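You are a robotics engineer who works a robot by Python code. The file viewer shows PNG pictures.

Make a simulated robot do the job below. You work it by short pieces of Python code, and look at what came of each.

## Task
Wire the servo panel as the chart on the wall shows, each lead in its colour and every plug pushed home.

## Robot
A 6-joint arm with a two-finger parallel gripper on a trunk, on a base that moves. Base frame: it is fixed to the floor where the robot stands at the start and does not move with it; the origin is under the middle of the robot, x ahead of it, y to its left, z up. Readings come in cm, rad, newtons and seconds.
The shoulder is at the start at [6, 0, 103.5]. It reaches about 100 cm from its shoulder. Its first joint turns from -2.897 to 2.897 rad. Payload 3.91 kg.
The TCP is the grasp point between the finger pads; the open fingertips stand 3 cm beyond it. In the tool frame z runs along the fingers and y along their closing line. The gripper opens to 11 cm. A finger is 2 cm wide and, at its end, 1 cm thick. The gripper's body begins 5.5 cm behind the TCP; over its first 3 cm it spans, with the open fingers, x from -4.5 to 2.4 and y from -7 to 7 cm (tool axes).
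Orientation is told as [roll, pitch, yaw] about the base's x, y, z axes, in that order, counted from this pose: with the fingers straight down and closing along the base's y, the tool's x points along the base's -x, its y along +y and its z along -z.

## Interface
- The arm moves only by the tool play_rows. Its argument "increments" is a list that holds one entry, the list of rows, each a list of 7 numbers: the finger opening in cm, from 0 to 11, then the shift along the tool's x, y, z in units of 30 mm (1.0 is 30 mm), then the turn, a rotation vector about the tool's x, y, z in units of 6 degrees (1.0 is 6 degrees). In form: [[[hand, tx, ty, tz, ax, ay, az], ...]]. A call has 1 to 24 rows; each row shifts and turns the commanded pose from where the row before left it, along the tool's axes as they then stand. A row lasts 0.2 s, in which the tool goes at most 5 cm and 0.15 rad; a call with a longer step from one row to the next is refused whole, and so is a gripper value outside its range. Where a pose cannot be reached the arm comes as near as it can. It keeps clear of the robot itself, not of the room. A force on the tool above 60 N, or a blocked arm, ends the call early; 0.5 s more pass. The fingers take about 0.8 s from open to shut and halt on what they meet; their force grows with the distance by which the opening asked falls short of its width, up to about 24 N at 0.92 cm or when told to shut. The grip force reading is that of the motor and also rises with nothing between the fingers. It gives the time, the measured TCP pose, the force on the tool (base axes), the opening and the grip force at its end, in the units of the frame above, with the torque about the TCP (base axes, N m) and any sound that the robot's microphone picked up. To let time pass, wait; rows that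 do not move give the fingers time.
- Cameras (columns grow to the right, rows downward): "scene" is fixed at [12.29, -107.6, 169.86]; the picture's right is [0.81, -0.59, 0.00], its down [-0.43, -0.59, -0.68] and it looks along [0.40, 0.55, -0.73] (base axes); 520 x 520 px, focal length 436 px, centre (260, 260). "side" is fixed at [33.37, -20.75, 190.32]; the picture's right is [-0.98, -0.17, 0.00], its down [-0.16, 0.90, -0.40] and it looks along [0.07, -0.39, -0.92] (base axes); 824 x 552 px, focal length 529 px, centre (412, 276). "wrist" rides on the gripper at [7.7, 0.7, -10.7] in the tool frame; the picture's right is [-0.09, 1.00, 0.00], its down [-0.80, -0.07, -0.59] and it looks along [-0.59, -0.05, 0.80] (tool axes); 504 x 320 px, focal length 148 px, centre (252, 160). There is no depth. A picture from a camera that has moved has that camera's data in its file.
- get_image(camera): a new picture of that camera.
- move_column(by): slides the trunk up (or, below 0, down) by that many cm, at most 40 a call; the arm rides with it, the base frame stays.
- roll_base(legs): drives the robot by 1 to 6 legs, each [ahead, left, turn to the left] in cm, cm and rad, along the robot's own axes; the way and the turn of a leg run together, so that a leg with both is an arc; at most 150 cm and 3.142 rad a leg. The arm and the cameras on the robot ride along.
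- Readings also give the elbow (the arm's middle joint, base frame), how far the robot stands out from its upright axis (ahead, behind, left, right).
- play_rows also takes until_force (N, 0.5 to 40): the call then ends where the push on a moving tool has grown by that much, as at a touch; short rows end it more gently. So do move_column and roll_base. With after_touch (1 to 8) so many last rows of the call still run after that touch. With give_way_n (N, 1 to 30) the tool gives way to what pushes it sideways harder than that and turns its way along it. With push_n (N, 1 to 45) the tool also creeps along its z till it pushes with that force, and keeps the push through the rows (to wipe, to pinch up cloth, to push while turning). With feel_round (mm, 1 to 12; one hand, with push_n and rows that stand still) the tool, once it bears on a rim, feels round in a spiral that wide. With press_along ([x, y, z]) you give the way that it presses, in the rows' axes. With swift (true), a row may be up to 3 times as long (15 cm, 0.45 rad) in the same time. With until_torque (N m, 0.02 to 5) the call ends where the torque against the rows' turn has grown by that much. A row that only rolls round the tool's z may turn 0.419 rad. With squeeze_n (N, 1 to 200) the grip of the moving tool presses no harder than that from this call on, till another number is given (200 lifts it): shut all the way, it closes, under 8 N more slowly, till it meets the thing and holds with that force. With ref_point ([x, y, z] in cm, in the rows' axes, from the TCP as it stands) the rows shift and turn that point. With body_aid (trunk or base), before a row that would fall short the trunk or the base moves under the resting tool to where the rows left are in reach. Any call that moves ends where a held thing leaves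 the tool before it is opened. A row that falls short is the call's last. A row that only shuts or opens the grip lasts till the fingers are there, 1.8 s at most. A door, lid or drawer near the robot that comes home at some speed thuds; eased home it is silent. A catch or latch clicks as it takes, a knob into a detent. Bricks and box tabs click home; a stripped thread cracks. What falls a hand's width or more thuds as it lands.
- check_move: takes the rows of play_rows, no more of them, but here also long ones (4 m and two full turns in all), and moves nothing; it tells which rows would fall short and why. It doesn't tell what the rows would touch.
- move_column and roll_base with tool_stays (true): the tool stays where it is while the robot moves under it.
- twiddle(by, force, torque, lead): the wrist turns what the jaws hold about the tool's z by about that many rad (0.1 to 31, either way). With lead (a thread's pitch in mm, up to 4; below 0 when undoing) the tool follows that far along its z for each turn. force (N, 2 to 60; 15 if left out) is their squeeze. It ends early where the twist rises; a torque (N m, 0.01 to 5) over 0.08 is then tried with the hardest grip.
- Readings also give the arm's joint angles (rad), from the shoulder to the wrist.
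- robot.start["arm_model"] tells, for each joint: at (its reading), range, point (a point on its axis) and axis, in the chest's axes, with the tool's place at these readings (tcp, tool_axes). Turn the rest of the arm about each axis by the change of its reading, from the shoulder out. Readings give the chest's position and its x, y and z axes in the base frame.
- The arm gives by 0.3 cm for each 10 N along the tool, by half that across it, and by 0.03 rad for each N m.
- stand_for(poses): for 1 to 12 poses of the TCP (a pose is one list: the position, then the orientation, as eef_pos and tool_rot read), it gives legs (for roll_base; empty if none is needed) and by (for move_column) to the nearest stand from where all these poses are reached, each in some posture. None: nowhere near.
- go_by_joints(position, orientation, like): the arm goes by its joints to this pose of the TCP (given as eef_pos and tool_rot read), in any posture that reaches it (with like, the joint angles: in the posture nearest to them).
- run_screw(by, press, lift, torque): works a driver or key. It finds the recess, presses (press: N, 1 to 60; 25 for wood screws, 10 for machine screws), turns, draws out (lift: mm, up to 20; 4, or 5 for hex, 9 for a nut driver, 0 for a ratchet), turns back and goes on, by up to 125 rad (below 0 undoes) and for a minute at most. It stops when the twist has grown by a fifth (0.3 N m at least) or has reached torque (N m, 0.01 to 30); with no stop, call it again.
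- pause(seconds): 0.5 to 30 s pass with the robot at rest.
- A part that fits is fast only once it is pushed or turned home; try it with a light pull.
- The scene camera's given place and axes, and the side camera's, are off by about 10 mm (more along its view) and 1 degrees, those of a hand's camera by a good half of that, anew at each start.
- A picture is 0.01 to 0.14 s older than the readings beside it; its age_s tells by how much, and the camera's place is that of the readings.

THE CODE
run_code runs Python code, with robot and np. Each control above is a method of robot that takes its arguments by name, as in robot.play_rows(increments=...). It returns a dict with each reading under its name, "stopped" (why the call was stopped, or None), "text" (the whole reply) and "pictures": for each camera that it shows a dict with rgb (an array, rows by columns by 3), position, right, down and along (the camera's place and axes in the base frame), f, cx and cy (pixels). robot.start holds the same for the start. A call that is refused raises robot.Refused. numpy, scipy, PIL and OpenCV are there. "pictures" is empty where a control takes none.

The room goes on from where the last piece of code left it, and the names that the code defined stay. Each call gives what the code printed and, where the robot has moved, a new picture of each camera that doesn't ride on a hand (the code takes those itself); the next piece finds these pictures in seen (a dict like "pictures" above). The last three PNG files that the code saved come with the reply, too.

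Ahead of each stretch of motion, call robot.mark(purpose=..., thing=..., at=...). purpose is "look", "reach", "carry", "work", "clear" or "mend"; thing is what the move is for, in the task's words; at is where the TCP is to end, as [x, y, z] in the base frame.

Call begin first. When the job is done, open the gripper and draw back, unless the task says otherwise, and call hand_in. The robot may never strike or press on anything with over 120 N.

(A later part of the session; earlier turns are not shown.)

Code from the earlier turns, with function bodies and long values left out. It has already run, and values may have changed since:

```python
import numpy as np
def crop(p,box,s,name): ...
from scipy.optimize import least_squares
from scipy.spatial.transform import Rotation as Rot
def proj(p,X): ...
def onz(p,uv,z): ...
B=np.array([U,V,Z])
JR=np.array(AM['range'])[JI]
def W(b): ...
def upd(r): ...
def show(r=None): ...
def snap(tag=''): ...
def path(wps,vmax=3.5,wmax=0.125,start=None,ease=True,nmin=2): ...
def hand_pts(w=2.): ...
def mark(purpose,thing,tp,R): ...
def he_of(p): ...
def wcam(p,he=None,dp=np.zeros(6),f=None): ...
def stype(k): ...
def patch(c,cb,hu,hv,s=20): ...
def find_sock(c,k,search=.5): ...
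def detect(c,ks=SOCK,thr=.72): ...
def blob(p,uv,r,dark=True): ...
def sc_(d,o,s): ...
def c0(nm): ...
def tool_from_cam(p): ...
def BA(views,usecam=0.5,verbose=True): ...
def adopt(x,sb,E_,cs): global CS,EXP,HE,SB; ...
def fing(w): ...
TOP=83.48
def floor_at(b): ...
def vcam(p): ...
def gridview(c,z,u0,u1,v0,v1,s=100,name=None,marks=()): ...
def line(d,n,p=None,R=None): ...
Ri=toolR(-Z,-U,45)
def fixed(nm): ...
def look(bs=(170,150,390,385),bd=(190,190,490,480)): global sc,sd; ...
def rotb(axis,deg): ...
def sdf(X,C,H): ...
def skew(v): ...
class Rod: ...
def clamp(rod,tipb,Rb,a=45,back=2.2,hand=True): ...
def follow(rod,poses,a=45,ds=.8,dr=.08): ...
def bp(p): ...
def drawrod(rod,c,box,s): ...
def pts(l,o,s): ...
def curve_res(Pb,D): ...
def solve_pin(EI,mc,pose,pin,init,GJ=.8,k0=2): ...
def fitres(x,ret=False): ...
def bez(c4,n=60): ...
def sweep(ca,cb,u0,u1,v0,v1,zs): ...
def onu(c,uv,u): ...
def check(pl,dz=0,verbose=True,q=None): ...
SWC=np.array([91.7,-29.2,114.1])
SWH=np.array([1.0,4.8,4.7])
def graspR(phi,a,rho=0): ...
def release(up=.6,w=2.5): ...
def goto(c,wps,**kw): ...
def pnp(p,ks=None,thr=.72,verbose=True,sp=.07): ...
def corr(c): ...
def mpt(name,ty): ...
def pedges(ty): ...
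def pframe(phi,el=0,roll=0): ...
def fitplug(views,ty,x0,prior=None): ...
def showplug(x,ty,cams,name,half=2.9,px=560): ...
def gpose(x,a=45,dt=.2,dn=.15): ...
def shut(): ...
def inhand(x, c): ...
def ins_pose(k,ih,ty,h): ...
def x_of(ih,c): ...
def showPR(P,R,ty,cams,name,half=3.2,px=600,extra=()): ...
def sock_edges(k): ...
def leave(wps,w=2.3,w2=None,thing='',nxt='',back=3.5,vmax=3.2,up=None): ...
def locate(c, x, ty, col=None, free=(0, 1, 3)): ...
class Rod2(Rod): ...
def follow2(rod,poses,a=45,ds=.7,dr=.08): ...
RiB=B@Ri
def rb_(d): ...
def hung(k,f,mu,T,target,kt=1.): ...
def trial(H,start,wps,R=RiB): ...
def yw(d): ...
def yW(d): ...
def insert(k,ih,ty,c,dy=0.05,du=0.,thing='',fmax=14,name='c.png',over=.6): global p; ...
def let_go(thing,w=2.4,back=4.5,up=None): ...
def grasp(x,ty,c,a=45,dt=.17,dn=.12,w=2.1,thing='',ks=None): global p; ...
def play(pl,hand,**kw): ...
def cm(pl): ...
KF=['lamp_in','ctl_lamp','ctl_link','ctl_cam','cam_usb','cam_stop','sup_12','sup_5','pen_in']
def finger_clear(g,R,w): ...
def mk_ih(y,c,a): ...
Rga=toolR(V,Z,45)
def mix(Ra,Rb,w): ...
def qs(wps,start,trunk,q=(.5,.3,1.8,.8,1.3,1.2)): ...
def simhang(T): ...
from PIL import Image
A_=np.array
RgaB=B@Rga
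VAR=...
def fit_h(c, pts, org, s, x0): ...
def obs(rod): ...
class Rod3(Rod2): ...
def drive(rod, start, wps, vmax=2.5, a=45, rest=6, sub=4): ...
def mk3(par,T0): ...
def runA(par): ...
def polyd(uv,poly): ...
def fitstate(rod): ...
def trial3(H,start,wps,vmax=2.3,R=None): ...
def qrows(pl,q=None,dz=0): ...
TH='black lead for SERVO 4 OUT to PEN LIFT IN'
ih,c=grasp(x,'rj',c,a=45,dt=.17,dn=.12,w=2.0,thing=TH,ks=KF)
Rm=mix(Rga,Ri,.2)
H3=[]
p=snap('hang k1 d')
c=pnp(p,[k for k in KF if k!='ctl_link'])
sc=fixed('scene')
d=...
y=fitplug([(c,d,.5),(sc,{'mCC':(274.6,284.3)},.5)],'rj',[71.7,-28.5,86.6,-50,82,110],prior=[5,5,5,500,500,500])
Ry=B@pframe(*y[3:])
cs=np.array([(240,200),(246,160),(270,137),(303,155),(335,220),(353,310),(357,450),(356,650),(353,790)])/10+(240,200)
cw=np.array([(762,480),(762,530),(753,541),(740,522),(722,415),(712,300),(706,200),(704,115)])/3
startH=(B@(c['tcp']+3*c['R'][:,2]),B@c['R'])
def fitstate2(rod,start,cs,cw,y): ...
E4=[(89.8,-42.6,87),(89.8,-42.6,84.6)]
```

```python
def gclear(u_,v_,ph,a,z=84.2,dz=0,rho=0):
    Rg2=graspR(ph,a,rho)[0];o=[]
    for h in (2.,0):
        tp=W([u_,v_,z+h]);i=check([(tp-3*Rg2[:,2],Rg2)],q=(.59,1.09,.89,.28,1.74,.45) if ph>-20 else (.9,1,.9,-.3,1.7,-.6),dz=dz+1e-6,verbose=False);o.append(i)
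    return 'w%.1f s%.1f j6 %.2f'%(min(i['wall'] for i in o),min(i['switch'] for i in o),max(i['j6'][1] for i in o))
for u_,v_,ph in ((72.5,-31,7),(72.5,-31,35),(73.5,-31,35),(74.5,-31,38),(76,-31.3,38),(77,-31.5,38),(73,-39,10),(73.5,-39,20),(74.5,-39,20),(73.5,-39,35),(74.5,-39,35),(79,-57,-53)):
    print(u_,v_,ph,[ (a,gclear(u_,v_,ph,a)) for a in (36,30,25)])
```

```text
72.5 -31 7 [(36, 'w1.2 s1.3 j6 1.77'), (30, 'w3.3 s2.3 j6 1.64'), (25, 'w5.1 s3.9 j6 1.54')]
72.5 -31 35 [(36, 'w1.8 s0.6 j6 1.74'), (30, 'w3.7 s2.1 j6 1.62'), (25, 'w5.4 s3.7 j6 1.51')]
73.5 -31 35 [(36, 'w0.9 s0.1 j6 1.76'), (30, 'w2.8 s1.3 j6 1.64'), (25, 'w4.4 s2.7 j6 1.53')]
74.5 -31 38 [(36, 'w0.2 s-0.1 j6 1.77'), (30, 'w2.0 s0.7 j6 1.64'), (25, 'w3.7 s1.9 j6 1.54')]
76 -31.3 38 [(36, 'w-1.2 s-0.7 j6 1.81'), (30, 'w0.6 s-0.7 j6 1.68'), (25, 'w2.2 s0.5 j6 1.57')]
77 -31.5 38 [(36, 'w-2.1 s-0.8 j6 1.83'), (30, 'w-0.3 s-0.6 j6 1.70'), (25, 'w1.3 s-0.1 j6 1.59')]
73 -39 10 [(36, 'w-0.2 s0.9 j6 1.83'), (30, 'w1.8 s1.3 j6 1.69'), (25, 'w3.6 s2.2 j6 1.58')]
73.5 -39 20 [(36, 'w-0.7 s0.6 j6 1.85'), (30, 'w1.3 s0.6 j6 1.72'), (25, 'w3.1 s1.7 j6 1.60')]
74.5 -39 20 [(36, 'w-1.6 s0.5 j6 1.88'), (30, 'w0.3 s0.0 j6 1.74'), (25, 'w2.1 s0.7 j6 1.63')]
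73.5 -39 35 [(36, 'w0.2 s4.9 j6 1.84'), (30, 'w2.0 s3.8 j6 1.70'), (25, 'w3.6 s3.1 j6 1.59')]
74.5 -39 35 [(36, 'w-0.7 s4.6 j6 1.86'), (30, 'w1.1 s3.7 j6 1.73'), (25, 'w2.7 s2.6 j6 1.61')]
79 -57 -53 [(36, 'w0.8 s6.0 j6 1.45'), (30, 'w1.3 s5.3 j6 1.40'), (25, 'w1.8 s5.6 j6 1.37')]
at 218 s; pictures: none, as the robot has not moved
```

```python
VAR.update({'D1':[(67.8,-28,104.2),(68.5,-30,102.6),(75,-35.5,100.8),(82,-40,95.5),(88.3,-42.4,88.8)],
'D2':[(67.8,-28.5,104.2),(68.5,-31,102.4),(75,-36,100),(82,-40,94.5),(88,-42.4,88.5)],
'D3':[(67.8,-29.5,104.2),(68.5,-32,102.4),(75,-37.5,100.2),(82,-41,95),(88.3,-42.5,88.8)],
'F1':[(69.5,-33.5,104.8),(72,-38.5,103.2),(78,-44,98.5),(85,-44.5,92.5),(89,-43,88.5)]})
for n in ('D1','D2','D3','F1'):
    print(n);trial3(H3,startH,VAR[n]+E4)
```

```text
D1
    body [ 73.8 -34.1  84.1] nose [ 71.6 -33.   84.2] phi 25 el -3 wide [ 0.41  0.9  -0.11] roll -7
    body [ 73.6 -34.3  84. ] nose [ 71.4 -33.3  84.1] phi 24 el -2 wide [ 0.4   0.91 -0.02] roll -1
    body [ 74.2 -34.1  84. ] nose [ 71.9 -33.2  84.1] phi 22 el -3 wide [0.38 0.92 0.1 ] roll 6
    body [ 73.9 -34.2  84.1] nose [ 71.7 -33.2  84.3] phi 25 el -4 wide [ 0.4   0.89 -0.23] roll -13
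    body [ 74.  -34.6  83.8] nose [ 71.7 -33.7  84. ] phi 20 el -3 wide [0.34 0.91 0.22] roll 13
D2
    body [ 73.1 -35.4  82. ] nose [ 70.9 -34.8  81.2] phi 16 el 20 wide [ 0.4   0.83 -0.4 ] roll -24
    body [ 72.8 -35.4  82. ] nose [ 70.6 -34.6  81.1] phi 18 el 23 wide [ 0.4   0.89 -0.24] roll -14
    body [ 74.4 -35.2  81.5] nose [ 71.9 -35.   81.3] phi 4 el 4 wide [0.01 0.79 0.61] roll 37
    body [ 73.6 -35.5  81.9] nose [ 71.4 -34.8  81.2] phi 18 el 17 wide [ 0.39  0.85 -0.36] roll -21
    body [ 73.4 -35.5  81.9] nose [ 71.1 -34.9  81.1] phi 15 el 18 wide [ 0.32  0.91 -0.24] roll -14
D3
    body [ 73.7 -35.5  82.3] nose [ 71.4 -34.8  81.8] phi 18 el 13 wide [ 0.37  0.82 -0.44] roll -26
    body [ 73.6 -35.5  81.9] nose [ 71.4 -34.8  81.1] phi 18 el 17 wide [ 0.37  0.89 -0.26] roll -15
    body [ 72.9 -35.4  82.7] nose [ 70.6 -34.6  82.1] phi 21 el 14 wide [ 0.42  0.75 -0.51] roll -31
    body [ 74.2 -35.5  82.9] nose [ 71.9 -34.7  82.5] phi 18 el 9 wide [ 0.34  0.82 -0.46] roll -28
    body [ 74.2 -35.6  82.3] nose [ 72.3 -34.6  81.2] phi 26 el 28 wide [ 0.57  0.23 -0.79] roll -52
F1
    body [ 75.  -38.7  84.4] nose [ 72.9 -37.4  84.8] phi 33 el -9 wide [ 0.24  0.61 -0.76] roll -49
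    body [ 74.5 -38.7  84.3] nose [ 72.3 -37.6  84.5] phi 27 el -5 wide [ 0.32  0.76 -0.57] roll -35
    body [ 75.7 -39.3  84.3] nose [ 73.4 -38.3  84.7] phi 23 el -9 wide [ 0.29  0.86 -0.43] roll -25
    body [ 75.3 -38.9  84.3] nose [ 73.  -38.   84.5] phi 22 el -5 wide [ 0.25  0.76 -0.6 ] roll -37
    body [ 74.6 -39.5  84. ] nose [ 72.2 -39.   84. ] phi 12 el -1 wide [ 0.21  0.98 -0.02] roll -1
at 218 s; pictures: none, as the robot has not moved
```

```python
VAR.update({'D4':[(67.8,-26.3,104.2),(68.5,-27,102.6),(75,-32,100.6),(82,-37.5,95),(88.3,-42,88.6)],
'D5':[(67.8,-26.3,104.2),(68.5,-26.8,102.4),(75,-31,100),(82,-36.5,94),(88,-41.6,88.3)],
'D6':[(67.8,-26.8,104.2),(68.5,-28,102.4),(75,-32.5,100),(82,-37.5,94),(88,-41.8,88.3)],
'D7':[(67.8,-26.8,104.2),(68.5,-28,102.2),(75,-31.5,99.3),(82,-36.5,93),(88,-41.6,88)]})
for n in ('D4','D5','D6','D7'):
    print(n);trial3(H3,startH,VAR[n]+E4)
```

```text
D4
    body [ 74.6 -32.6  84.1] nose [ 72.5 -31.4  84.2] phi 30 el -3 wide [ 0.49  0.86 -0.13] roll -8
    body [ 74.3 -32.8  84. ] nose [ 72.2 -31.6  84.1] phi 30 el -2 wide [ 0.49  0.87 -0.09] roll -5
    body [ 75.  -31.5  84.3] nose [ 72.7 -30.6  84.4] phi 20 el -2 wide [0.3  0.72 0.62] roll 38
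    body [ 74.2 -33.3  84.1] nose [ 72.  -32.1  84.3] phi 28 el -4 wide [ 0.45  0.86 -0.23] roll -14
    body [ 74.6 -32.7  84. ] nose [ 72.4 -31.5  84. ] phi 29 el -1 wide [ 0.49  0.87 -0.01] roll -1
D5
    body [ 74.7 -32.4  84.1] nose [ 72.6 -31.1  84.2] phi 32 el -3 wide [ 0.51  0.84 -0.17] roll -10
    body [ 73.7 -33.5  84. ] nose [ 71.5 -32.4  84.1] phi 27 el -2 wide [ 0.45  0.89 -0.1 ] roll -6
    body [ 75.8 -31.7  84.1] nose [ 73.6 -30.5  84.3] phi 29 el -4 wide [0.48 0.85 0.19] roll 11
    body [ 74.6 -32.6  84.1] nose [ 72.6 -31.3  84.3] phi 31 el -4 wide [ 0.5   0.84 -0.23] roll -13
    body [ 74.6 -32.5  84. ] nose [ 72.5 -31.3  84. ] phi 30 el -1 wide [ 0.5   0.87 -0.03] roll -2
D6
    body [ 74.6 -32.8  84.1] nose [ 72.5 -31.5  84.2] phi 30 el -3 wide [ 0.49  0.85 -0.2 ] roll -12
    body [ 71.5 -35.3  81.7] nose [ 69.4 -34.5  80.8] phi 20 el 23 wide [ 0.44  0.85 -0.3 ] roll -17
    body [ 75.2 -32.5  84.1] nose [ 73.1 -31.4  84.2] phi 27 el -3 wide [0.45 0.88 0.13] roll 8
    body [ 74.3 -33.2  84.1] nose [ 72.2 -32.   84.3] phi 29 el -4 wide [ 0.46  0.86 -0.24] roll -14
    body [ 74.3 -33.1  84. ] nose [ 72.1 -32.   84. ] phi 27 el -1 wide [ 0.46  0.89 -0.03] roll -1
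D7
    body [ 71.9 -34.   84.2] nose [ 69.7 -33.   84.3] phi 26 el -4 wide [ 0.38  0.85 -0.36] roll -21
    body [ 71.8 -34.1  84.2] nose [ 69.6 -33.   84.3] phi 27 el -5 wide [ 0.42  0.87 -0.26] roll -15
    body [ 73.3 -32.7  84.1] nose [ 71.1 -31.5  84.1] phi 30 el -1 wide [ 0.49  0.86 -0.15] roll -8
    body [ 72.3 -35.3  82. ] nose [ 70.1 -34.6  81.2] phi 18 el 20 wide [ 0.41  0.83 -0.36] roll -21
    body [ 73. -35.  84.] nose [ 70.7 -34.1  84.1] phi 22 el -3 wide [ 0.36  0.93 -0.11] roll -6
at 218 s; pictures: none, as the robot has not moved
```

```python
for u_,v_,ph in ((72.2,-27.4,52),(73,-28.5,52),(74,-29.5,52),(74,-26,60),(75,-27.5,60),(73.5,-30.5,48)):
    print(u_,v_,ph,[ (a,gclear(u_,v_,ph,a)) for a in (48,45,42,38)])
E5=[(82.3,-40.6,87),(82.3,-40.6,84.6)]
VAR.update({'P1':[(71.5,-28,103),(76,-33,98),(80.5,-38.5,92)],
'P2':[(70.3,-26,103.3),(73,-29,100.8),(77,-34,96.5),(81,-39,91)],
'P3':[(70.3,-24.5,104),(72.5,-27,101.5),(77,-33.5,97),(81,-39,91)]})
for n in ('P1','P2','P3'):
    print(n);trial3(H3,startH,VAR[n]+E5)
```

```text
72.2 -27.4 52 [(48, 'w1.6 s2.0 j6 1.82'), (45, 'w2.2 s1.5 j6 1.77'), (42, 'w2.9 s1.9 j6 1.71'), (38, 'w3.8 s2.4 j6 1.65')]
73 -28.5 52 [(48, 'w0.8 s2.7 j6 1.84'), (45, 'w1.4 s1.7 j6 1.79'), (42, 'w2.1 s1.1 j6 1.74'), (38, 'w3.0 s1.7 j6 1.67')]
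74 -29.5 52 [(48, 'w-0.2 s3.5 j6 1.88'), (45, 'w0.5 s2.5 j6 1.82'), (42, 'w1.1 s1.5 j6 1.77'), (38, 'w2.0 s0.9 j6 1.70')]
74 -26 60 [(48, 'w1.6 s2.3 j6 1.76'), (45, 'w2.2 s1.6 j6 1.71'), (42, 'w2.7 s1.6 j6 1.66'), (38, 'w3.6 s2.0 j6 1.60')]
75 -27.5 60 [(48, 'w0.7 s3.5 j6 1.79'), (45, 'w1.2 s2.4 j6 1.75'), (42, 'w1.7 s1.3 j6 1.70'), (38, 'w2.5 s1.0 j6 1.63')]
73.5 -30.5 48 [(48, 'w-0.5 s3.2 j6 1.91'), (45, 'w0.2 s2.4 j6 1.86'), (42, 'w0.8 s1.5 j6 1.80'), (38, 'w1.8 s0.7 j6 1.73')]
P1
    body [ 74.  -29.7  84. ] nose [ 72.3 -27.9  84.2] phi 46 el -4 wide [ 0.72  0.69 -0.01] roll -0
    body [ 73.6 -29.7  84.1] nose [ 71.9 -28.   84.5] phi 44 el -8 wide [0.69 0.72 0.02] roll 1
    body [ 74.7 -29.9  84.2] nose [ 73.1 -28.1  84.6] phi 48 el -11 wide [0.74 0.67 0.  ] roll 0
    body [ 74.4 -29.9  84.1] nose [ 72.8 -28.   84.4] phi 48 el -7 wide [ 0.74  0.67 -0.01] roll -1
    body [ 73.9 -29.9  84. ] nose [ 72.1 -28.2  84. ] phi 44 el -0 wide [0.7  0.71 0.05] roll 3
P2
    body [ 73.8 -29.4  84.1] nose [ 72.1 -27.7  84.4] phi 46 el -8 wide [0.72 0.7  0.  ] roll 0
    body [ 69.6 -28.2  83.1] nose [ 67.8 -26.6  82.6] phi 41 el 11 wide [ 0.67  0.73 -0.16] roll -9
    body [ 74.3 -29.5  84.1] nose [ 72.6 -27.8  84.4] phi 44 el -7 wide [0.7  0.71 0.05] roll 3
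    body [ 74.  -29.5  84.1] nose [ 72.3 -27.8  84.5] phi 45 el -8 wide [0.71 0.71 0.01] roll 1
    body [ 69.8 -29.   81.9] nose [ 68.2 -27.9  80.4] phi 36 el 38 wide [0.55 0.84 0.06] roll 3
P3
    body [ 73.9 -28.1  84. ] nose [ 72.3 -26.2  84.1] phi 49 el -3 wide [0.76 0.65 0.  ] roll 0
    body [ 73.7 -28.   84. ] nose [ 72.1 -26.1  84.2] phi 50 el -3 wide [ 0.77  0.64 -0.01] roll -0
    body [ 74.5 -28.1  84.1] nose [ 72.9 -26.3  84.3] phi 48 el -5 wide [0.75 0.66 0.08] roll 5
    body [ 74.4 -28.5  84.2] nose [ 73.  -26.6  84.5] phi 53 el -9 wide [ 0.79  0.6  -0.08] roll -5
    body [ 73.8 -28.3  84. ] nose [ 72.2 -26.5  84. ] phi 48 el -1 wide [0.74 0.67 0.09] roll 5
at 218 s; pictures: none, as the robot has not moved
```

```python
def mk3(par,T0):
    k,f,kt,ft,mu,mc,damp=par[:7];rod=Rod3(k=k,f=f,mu=mu,kt=kt,ft=ft,mc=mc,damp=damp)
    if len(par)>7: rod.ks=par[7]
    rod.step(*clamp(rod,*T0,back=1.45+rod.boot));return rod
PAR4=[(.1,2.5,1,1,.7,.4,.02,4),(.3,1.5,1,1,.9,.4,.02,6),(1.2,.8,1,1,.7,.4,.01,3),(.1,1.2,1,1,.9,.4,.01,2.5),(1.,.3,1,1,.9,.4,.01,10)]
T=[(A_([49.4,-16.0,80.75]),RgaB),(A_([49.5,-16.8,83.8]),RgaB),(A_([50,-24,91.3]),B@Rm),(A_([50,-24,105.5]),B@Rm),(A_([59,-25,105.2]),B@mix(Rga,Ri,.58)),(A_([69.55,-26.5,104.75]),RiB)]
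H4=[]
for par in PAR4:
    rod,o1,o2=runA(par);tr=[]
    for i in range(60): rod.step(rod.p0,rod.R0);tr.append(obs(rod))
    tr=np.array(tr);print(o1.round(1),'mean',tr[-20:].mean(0).round(1),'amp',np.ptp(tr[:20],axis=0).round(1)/2,'bends',np.degrees(np.linalg.norm(rod.th[:4],axis=1)).round(0),'err',polyd(proj(sc,rod.P@B),cs).round(1)[:5]);H4.append(rod)
print('real [51.8 -26.6 83.8] / [72 -28.1 86.2 39] bends',np.degrees(np.linalg.norm(H3[0].th[:4],axis=1)).round(0))
```

```text
[ 50.5 -29.1  84.   -9.1] mean [ 71.9 -26.   86.3  64.3] amp [0.15 0.05 0.   0.05] bends [148.  20.   8.   4.] err [2.8 2.  2.4 2.7 2.6]
[ 51.5 -30.1  84.    3.4] mean [ 71.5 -26.1  86.1  74.8] amp [0.15 0.05 0.   0.  ] bends [159.  12.   6.   5.] err [2.8 3.3 5.3 5.8 6.3]
[ 51.2 -30.5  84.1   0.8] mean [ 72.4 -26.7  86.6  67.8] amp [0.2  0.05 0.   0.15] bends [136.  29.   9.   5.] err [2.8 0.4 0.4 0.6 0.9]
[ 51.1 -30.2  83.9  -2.3] mean [ 70.8 -26.3  86.   65.3] amp [0.2  0.05 0.   0.  ] bends [162.  13.   4.   2.] err [2.8 3.  6.3 6.8 6.9]
[ 51.  -29.9  84.    0.2] mean [ 71.6 -27.1  86.3  57.3] amp [0.15 0.05 0.   0.05] bends [144.  29.   6.   1.] err [2.8 2.  3.  3.6 3.8]
real [51.8 -26.6 83.8] / [72 -28.1 86.2 39] bends [138.  28.  16.   4.]
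at 218 s; pictures: none, as the robot has not moved
```

```python
for rod in H4[2:3]+H4[4:]:
    fitstate2(rod,startH,cs,cw,y)
    for i in range(10): rod.step(rod.p0,rod.R0)
H5=H3[:3]+H3[4:]+H4[2:3]+H4[4:]
def tl(roll,pitch=0,yaw=0): return Rot.from_euler('z',yaw,degrees=True).as_matrix()@Rot.from_euler('x',-roll,degrees=True).as_matrix()@Rot.from_euler('y',-pitch,degrees=True).as_matrix()@RiB
VAR.update({'G1':[(72,-29.5,103,tl(15)),(77,-35.5,99,tl(40)),(83,-40,93.5,tl(35)),(88.3,-42.3,88.8,tl(8))],
'G2':[(72,-29.5,103,tl(15,8)),(77,-35.5,99,tl(35,20)),(83,-40,94,tl(30,15)),(88.3,-42.3,88.8,tl(8,3))],
'G3':[(71,-29,103,tl(0,0,-20)),(77,-34,98.5,tl(0,0,-50)),(83,-38.5,93,tl(0,0,-40)),(88.3,-42,88.5,tl(0,0,-8))],
'G4':[(71,-29,103,tl(0,0,20)),(77,-34,98.5,tl(20,0,40)),(83,-38.5,93,tl(20,0,30)),(88.3,-42,88.5,tl(5,0,8))]})
for n in ('C2','G1','G2','G3','G4'):
    print(n);trial3(H5,startH,VAR[n]+E4)
```

```text
C2
    body [ 77.1 -31.1  84. ] nose [ 75.3 -29.5  84.2] phi 42 el -6 wide [ 0.64  0.74 -0.22] roll -12
    body [ 76.2 -31.2  84. ] nose [ 74.2 -29.8  84.1] phi 37 el -3 wide [ 0.6   0.8  -0.07] roll -4
    body [ 78.3 -31.8  84.2] nose [ 76.2 -30.6  84.5] phi 31 el -8 wide [0.53 0.83 0.19] roll 11
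    body [ 77.1 -31.7  83.9] nose [ 75.1 -30.2  84.1] phi 38 el -5 wide [ 0.61  0.79 -0.05] roll -3
    body [ 76.3 -30.7  84. ] nose [ 74.3 -29.3  84.2] phi 34 el -4 wide [ 0.55  0.83 -0.03] roll -2
    body [ 75.9 -30.4  84. ] nose [ 73.8 -29.   84. ] phi 34 el -1 wide [0.57 0.82 0.  ] roll 0
G1
    body [ 77.1 -32.7  84.1] nose [ 74.9 -31.8  84.4] phi 21 el -7 wide [0.38 0.84 0.4 ] roll 23
    body [ 75.8 -32.1  84. ] nose [ 73.7 -30.8  84.2] phi 32 el -4 wide [ 0.54  0.84 -0.01] roll -1
    body [ 77.3 -32.   84.2] nose [ 74.9 -31.7  84.5] phi 9 el -7 wide [0.2  0.66 0.72] roll 46
    body [ 77.4 -31.9  84.1] nose [ 75.1 -31.   84.4] phi 20 el -7 wide [0.36 0.81 0.46] roll 28
    body [ 75.9 -30.1  84. ] nose [ 73.8 -28.8  84.1] phi 32 el -2 wide [0.53 0.85 0.  ] roll 0
    body [ 73.5 -29.5  84.2] nose [ 71.3 -28.4  84.2] phi 27 el -0 wide [ 0.   -0.01  1.  ] roll -90
G2
    body [ 76.6 -32.1  84. ] nose [ 74.5 -30.8  84.2] phi 33 el -6 wide [ 0.54  0.84 -0.05] roll -3
    body [ 75.8 -32.   84. ] nose [ 73.9 -30.6  84.2] phi 35 el -4 wide [ 0.58  0.82 -0.06] roll -3
    body [ 77.3 -32.2  84.1] nose [ 75.  -31.7  84.4] phi 14 el -7 wide [0.26 0.74 0.63] roll 39
    body [ 76.8 -32.   84. ] nose [ 74.7 -30.8  84.3] phi 29 el -6 wide [0.5  0.85 0.17] roll 10
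    body [ 75.9 -30.2  84. ] nose [ 73.9 -28.9  84.1] phi 32 el -2 wide [0.52 0.85 0.  ] roll 0
    body [ 73.4 -29.5  84.2] nose [ 71.2 -28.3  84.2] phi 28 el -0 wide [ 0.   -0.01  1.  ] roll -89
G3
    body [ 76.2 -33.   84. ] nose [ 74.3 -31.6  84.3] phi 37 el -6 wide [ 0.58  0.8  -0.17] roll -10
    body [ 75.3 -33.1  84. ] nose [ 73.3 -31.8  84.2] phi 34 el -4 wide [ 0.55  0.83 -0.06] roll -3
    body [ 77.1 -33.4  83.9] nose [ 75.1 -32.   84.1] phi 36 el -5 wide [ 0.58  0.81 -0.09] roll -5
    body [ 76.2 -33.9  83.9] nose [ 74.1 -32.6  84.1] phi 31 el -4 wide [0.52 0.85 0.04] roll 2
    body [ 75.9 -31.4  84. ] nose [ 73.8 -30.   84.1] phi 34 el -2 wide [ 0.55  0.83 -0.01] roll -1
    body [ 75.2 -31.2  84. ] nose [ 73.3 -29.6  84. ] phi 40 el -0 wide [0.64 0.77 0.  ] roll 0
G4
    body [ 77.2 -31.   84. ] nose [ 75.2 -29.5  84.1] phi 36 el -4 wide [0.59 0.8  0.06] roll 4
    body [ 76.6 -30.8  84. ] nose [ 74.6 -29.4  84.2] phi 36 el -4 wide [ 0.58  0.81 -0.01] roll -0
    body [ 79.  -31.8  84.4] nose [ 76.6 -31.8  84.7] phi -1 el -8 wide [0.1  0.55 0.83] roll 56
    body [ 77.6 -31.2  84. ] nose [ 75.4 -29.9  84.3] phi 30 el -6 wide [0.5  0.82 0.28] roll 16
    body [ 76.  -30.1  84. ] nose [ 73.9 -28.8  84.2] phi 32 el -4 wide [ 0.53  0.85 -0.  ] roll -0
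    body [ 73.5 -29.4  84.2] nose [ 71.4 -28.3  84.2] phi 27 el -0 wide [ 0.   -0.01  1.  ] roll -90
at 218 s; pictures: none, as the robot has not moved
```

```python
ims=[];ims2=[]
for i,s_ in enumerate((1.5,.6,.6)):
    upd(robot.pause(seconds=s_))
    r_=robot.get_image(camera='scene');ims.append(np.array(Image.fromarray(r_['pictures']['scene']['rgb'][268:304,252:288]).resize((324,324),Image.LANCZOS)))
    r2=robot.get_image(camera='wrist');ims2.append(np.array(Image.fromarray(r2['pictures']['wrist']['rgb'][0:54,200:254]).resize((324,324),Image.LANCZOS)))
Image.fromarray(np.concatenate([np.concatenate(ims,1),np.concatenate(ims2,1)],0)).save('a.png')
```

```text
at 220 s; pictures: scene, side, a.png
```

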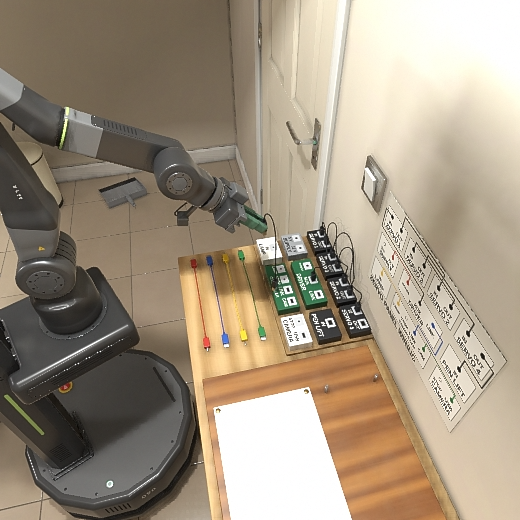

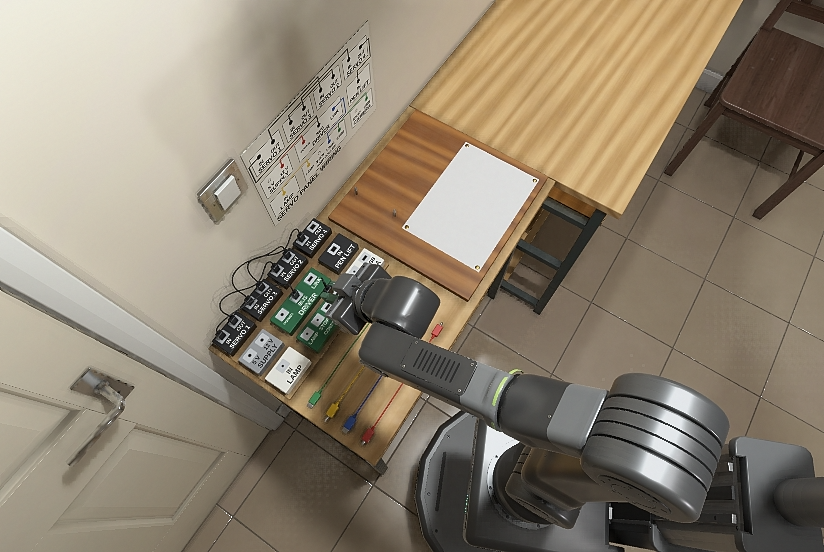

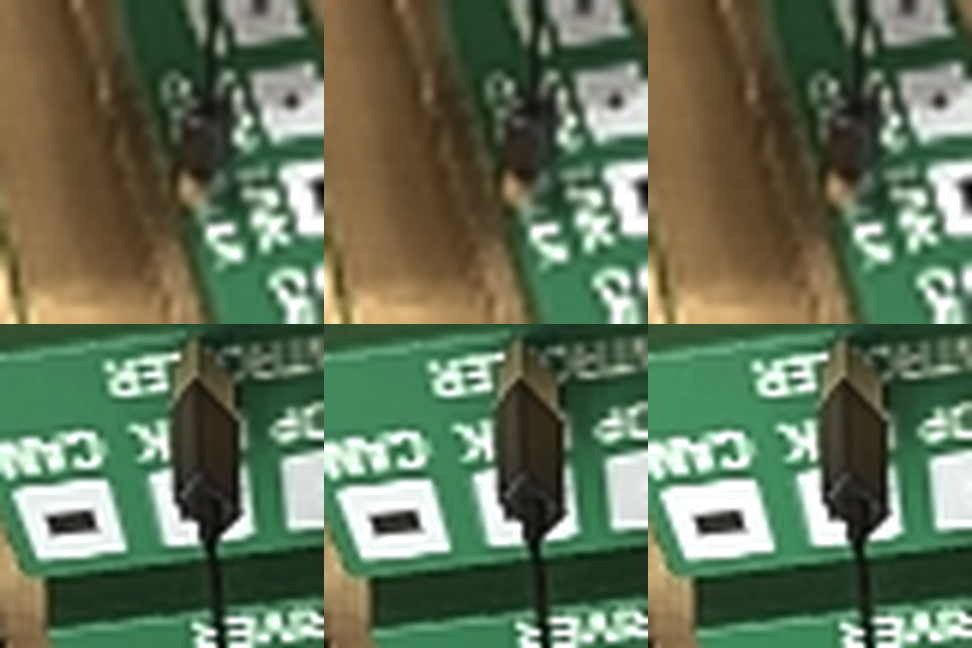

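```python
g,Rs_=ins_pose('s4_out',ih,'rj',1.1); mark('carry',TH,g,Rs_)
wps=[(W([72,-28.8,102.6]),Ri),(W([78,-34,97.6]),Ri),(W([84,-39,92]),Ri),(W([88.3,-42.1,88.1]),Rs_),(g,Rs_)]
pl=path(wps,vmax=2.0);check(pl);r=play(pl,0);show()
p=snap('pre s4_out');c=pnp(p,['s4_out','pen_in','drv_link'],thr=.6)
showPR(*x_of(ih,c),'rj',[c],'c.png',extra=sock_edges('s4_out'))
sc=fixed('scene'); sd=fixed('side');crop(sc,(240,240,380,360),7,'a.png');crop(sd,(260,210,420,350),6,'b.png')
```

```text
{'n': 18.0, 'wall': 5.5, 'switch': 9.4, 'floor': 6.5, 'lim': 0.76, 'j6': (0.26, 0.33), 'dq': 0.11, 'err': 0.01} qend [ 0.71  0.88  1.24  0.7   0.33 -0.89]
t 225.0 tip [ 89.97 -42.48  87.05] F [ 0.   0.  -0.3] T [0.   0.02 0.03] w 1.4 23.9 q [ 0.7   0.88  1.25  0.7   0.32 -0.89] ch 99.1 stop None
pnp {'pen_in': 0.03} corr [-0.03  0.06 -0.02] tip [ 89.94 -42.44  87.07]
at 225 s; pictures: scene, side, c.png, a.png, b.png
```

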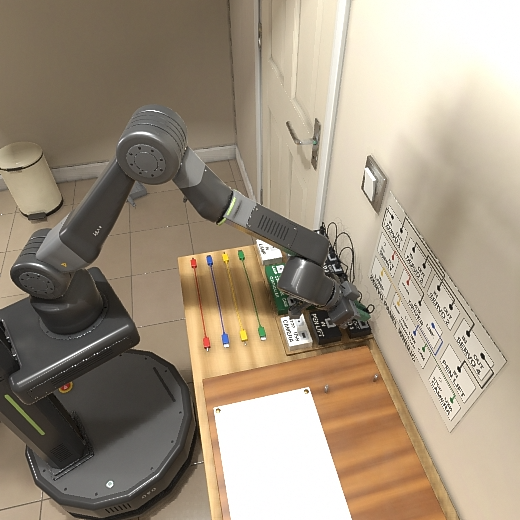

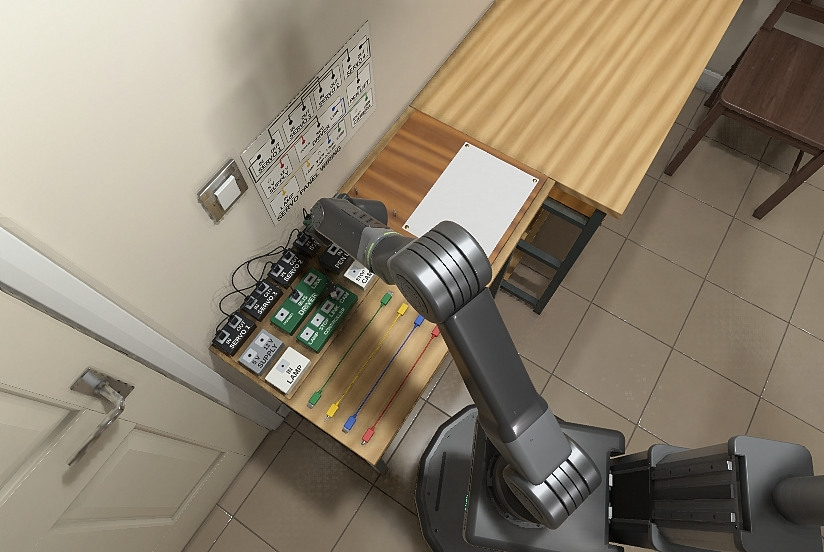

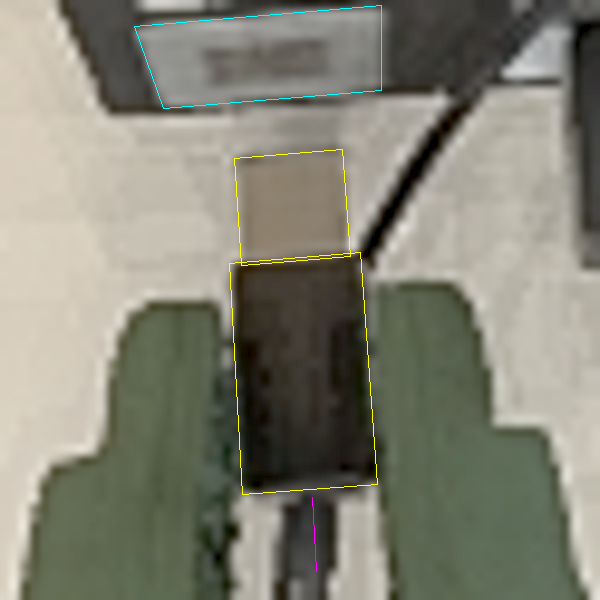

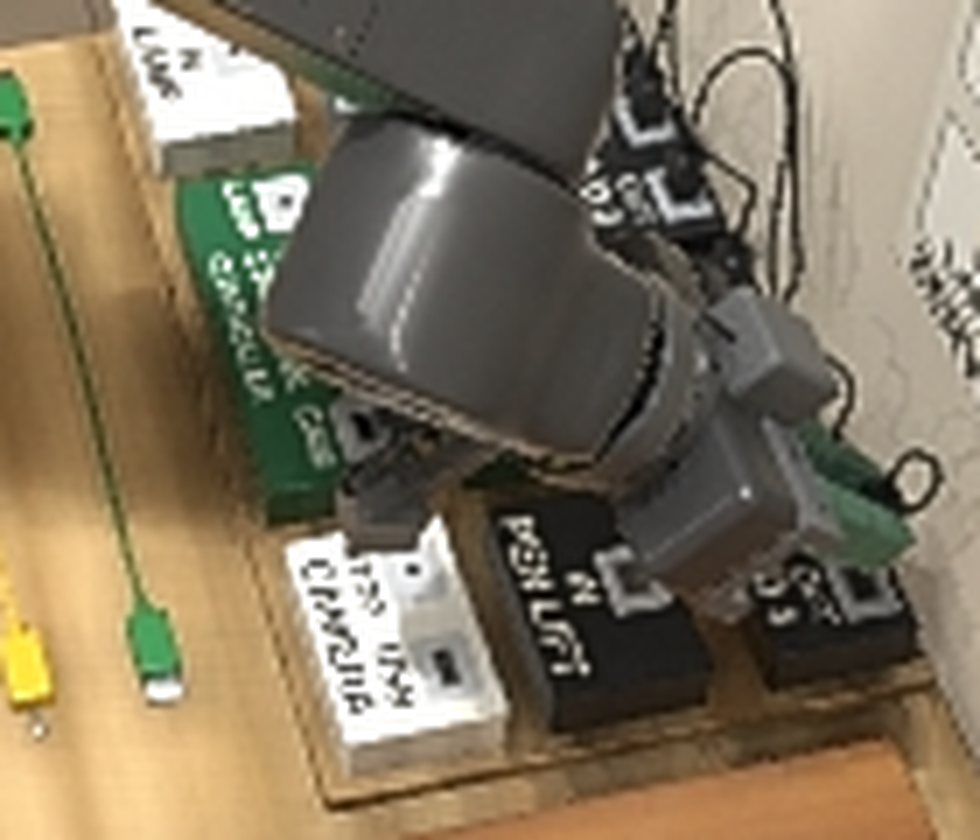

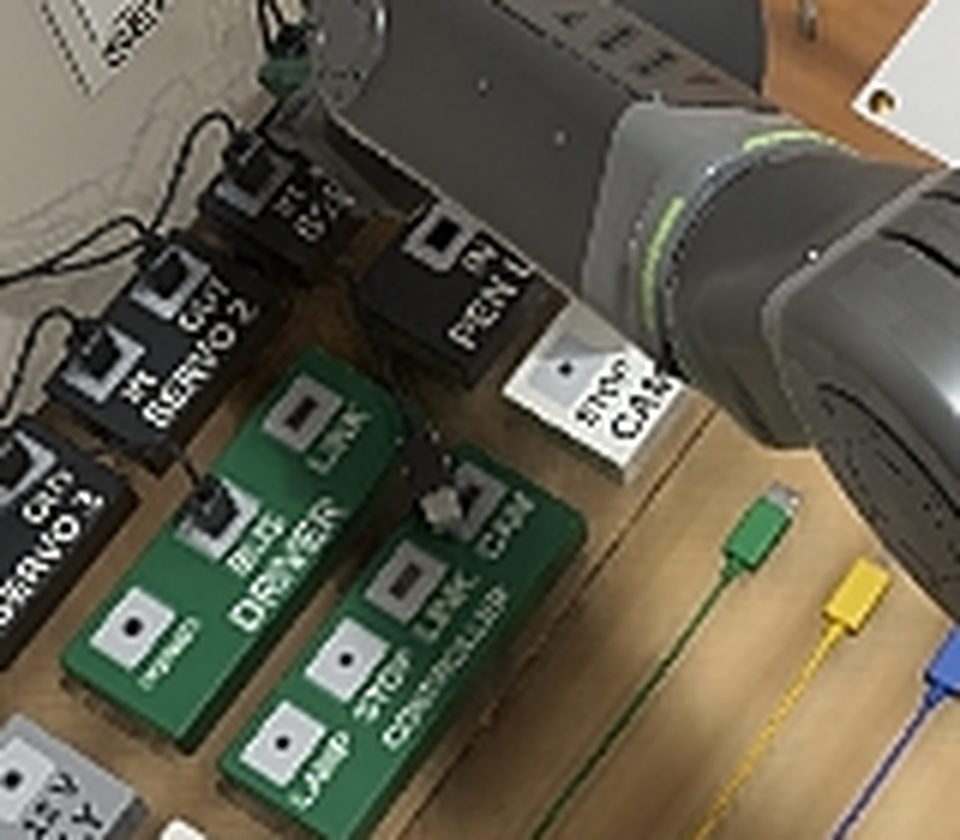

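```python
r=insert('s4_out',ih,'rj',c,thing='black lead plug into SERVO 4 OUT',over=.55,fmax=15)
sc=fixed('scene'); sd=fixed('side');crop(sd,(300,260,360,320),16,'b.png');Image.fromarray(p['rgb']).resize((1512,960),Image.LANCZOS).save('a.png')
```

```text
offset [-0.1  -0.21 -1.25]
t 228.3 tip [ 89.94 -42.73  84.59] F [-1.76  2.84  9.4 ] T [ 0.06 -0.16  0.05] w 1.4 24.1 q [ 0.72  0.92  1.24  0.81  0.31 -1.  ] ch 98.9 stop None
depth 1.21 of 1.2 heard snap
at 228 s; pictures: scene, side, c.png, b.png, a.png
```

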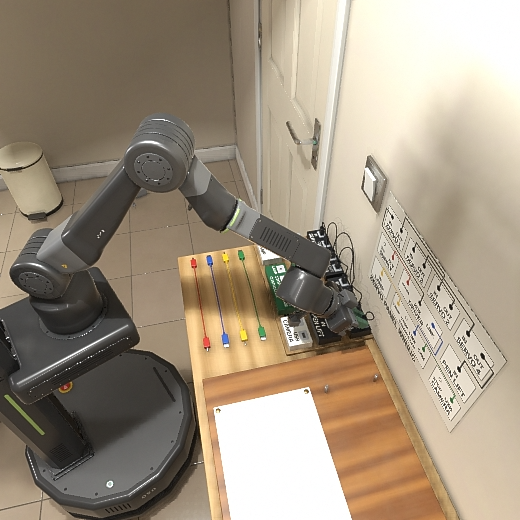

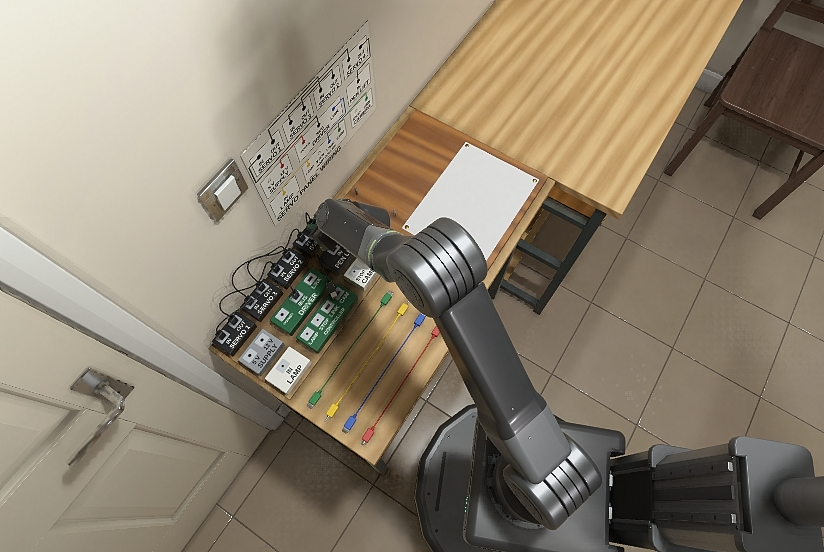

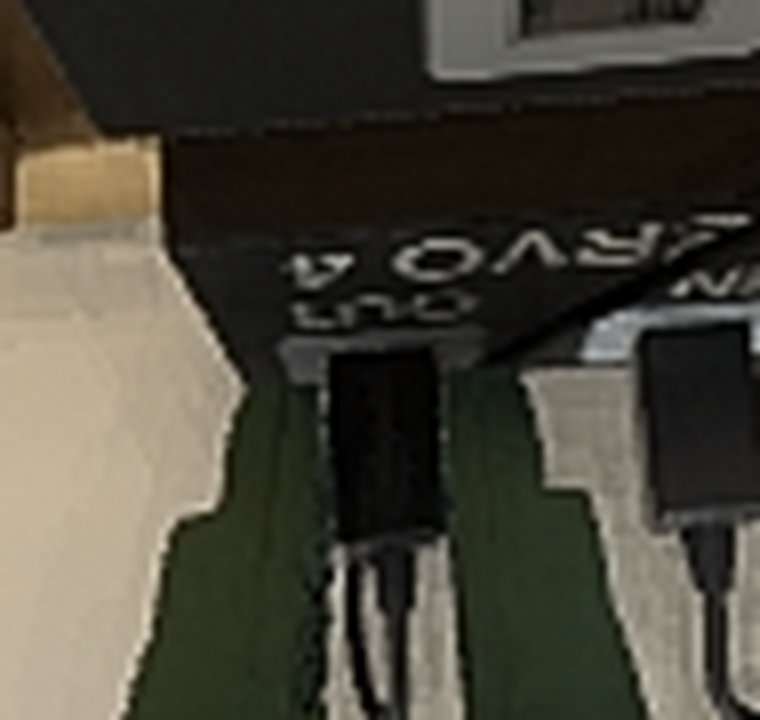

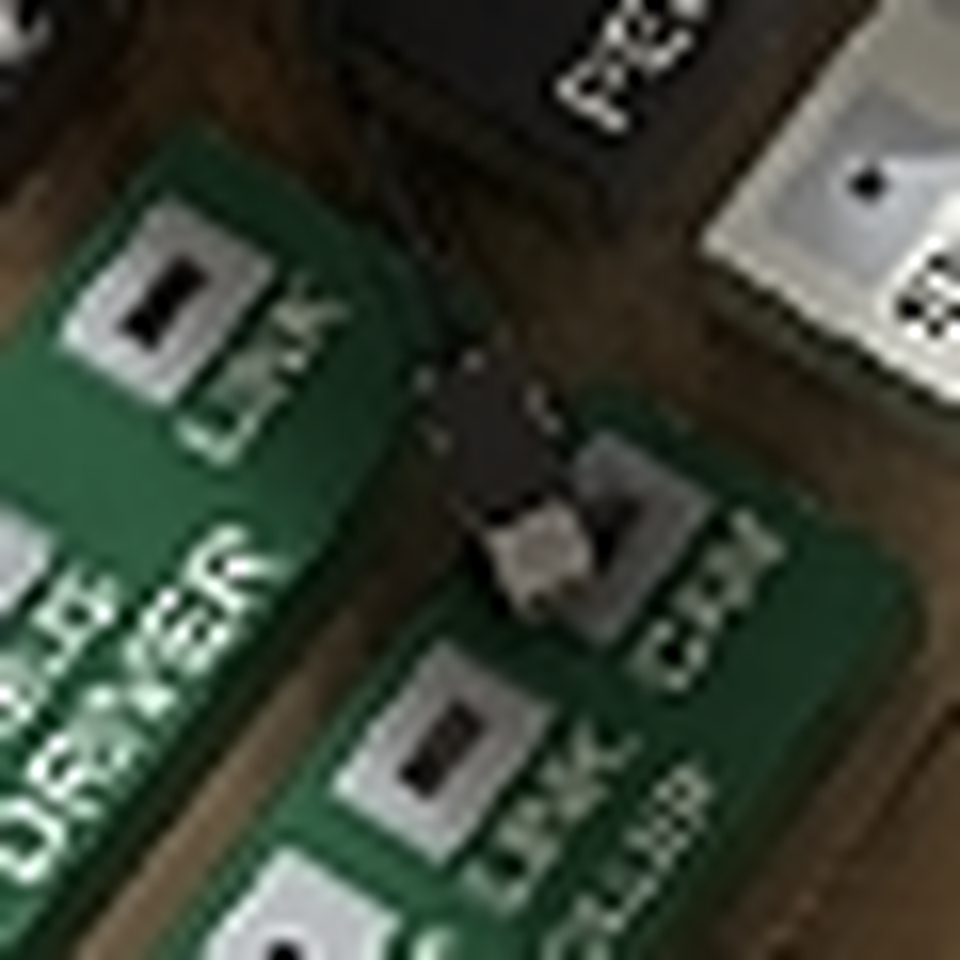

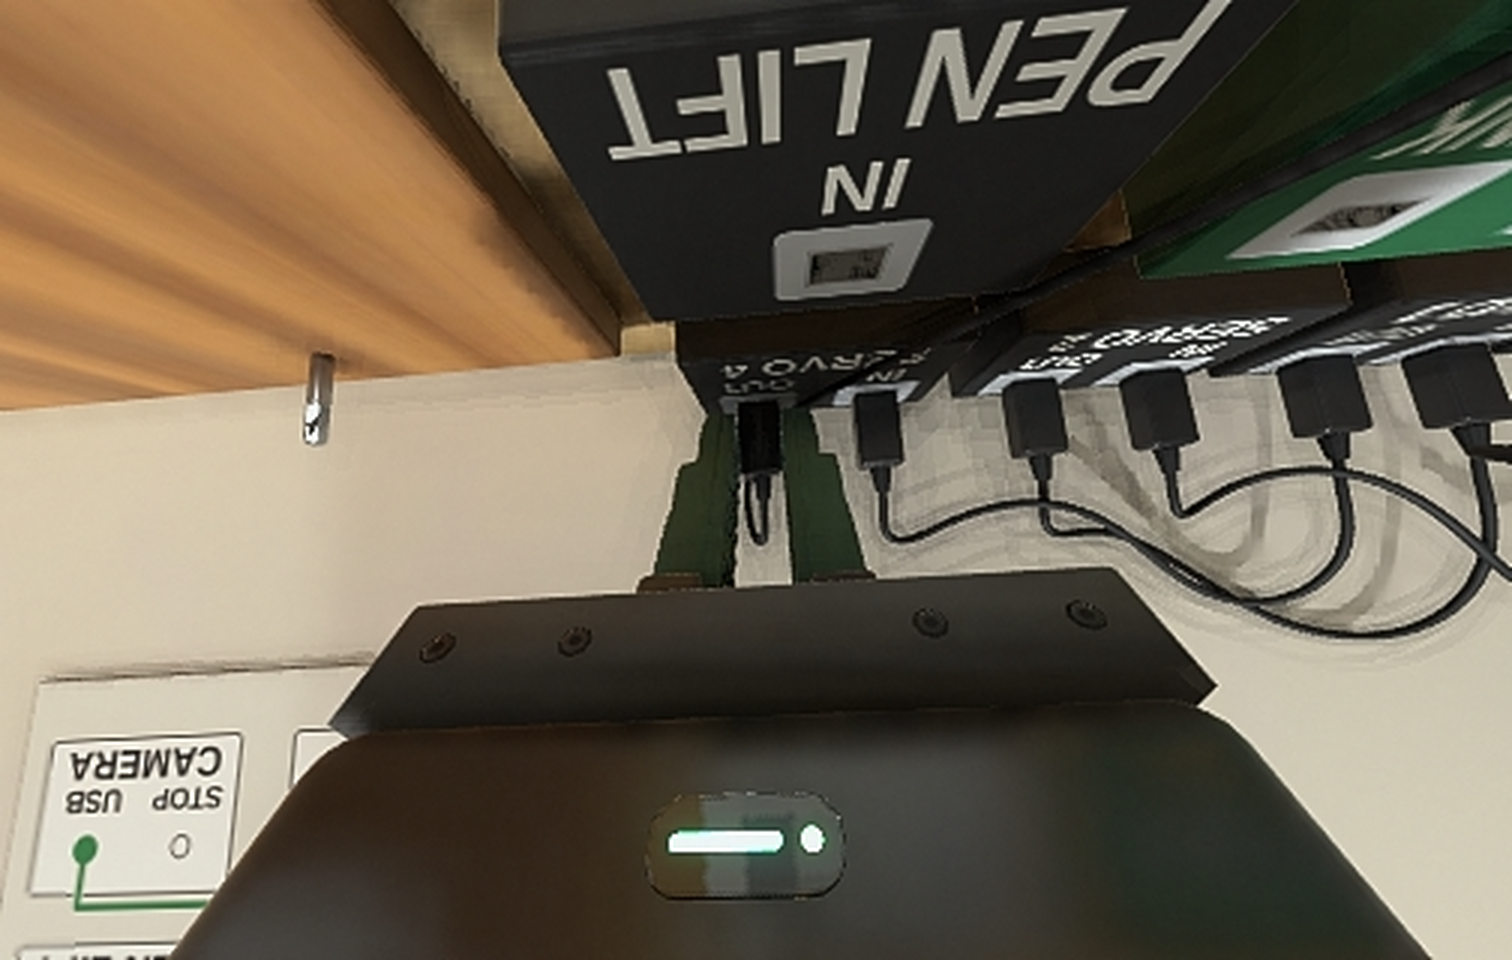

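```python
b0=B@onz(sd,(300+490/16,260+440/16),TOP+1.0);b1=B@onz(sd,(300+540/16,260+560/16),TOP+.9);print(b0,b1)
x=np.array([b0[0],b0[1],TOP+.5,np.degrees(np.arctan2((b1-b0)[1],-(b1-b0)[0])),0,0]);showplug(x,'rj',[sd],'a.png');print(x)
print(JR, SWC,SWH)
for ph in (x[3],x[3]+12,x[3]+25,x[3]-15):
    print(round(ph),[(a,gclear(x[0]+.2,x[1]-.15,ph,a)) for a in (30,26,22,18,12)])
crop(sc,(345,140,405,220),10,'b.png');crop(sd,(180,145,260,235),10,'c.png')
```

```text
[ 77.07 -32.34  84.48] [ 75.49 -31.31  84.38]
[ 77.07 -32.34  83.98  32.92   0.     0.  ]
[[-2.86  2.86]
 [-1.47  2.06]
 [ 0.03  2.65]
 [-2.86  2.86]
 [-2.01  2.01]
 [-3.    3.  ]] [ 91.7 -29.2 114.1] [1.  4.8 4.7]
33 [(30, 'w-1.1 s-0.8 j6 1.74'), (26, 'w0.3 s-0.9 j6 1.65'), (22, 'w1.6 s-0.1 j6 1.56'), (18, 'w3.1 s1.3 j6 1.47'), (12, 'w5.3 s3.6 j6 1.33')]
45 [(30, 'w0.0 s-0.7 j6 1.69'), (26, 'w1.1 s-0.3 j6 1.61'), (22, 'w2.4 s0.6 j6 1.52'), (18, 'w3.7 s1.9 j6 1.44'), (12, 'w5.7 s3.9 j6 1.31')]
58 [(30, 'w1.5 s0.9 j6 1.61'), (26, 'w2.5 s0.8 j6 1.54'), (22, 'w3.5 s1.8 j6 1.46'), (18, 'w4.6 s2.8 j6 1.39'), (12, 'w6.3 s4.5 j6 1.27')]
18 [(30, 'w-1.7 s-0.7 j6 1.77'), (26, 'w-0.2 s-0.6 j6 1.68'), (22, 'w1.3 s-0.1 j6 1.58'), (18, 'w2.8 s1.0 j6 1.49'), (12, 'w5.2 s3.4 j6 1.34')]
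at 228 s; pictures: a.png, b.png, c.png
```

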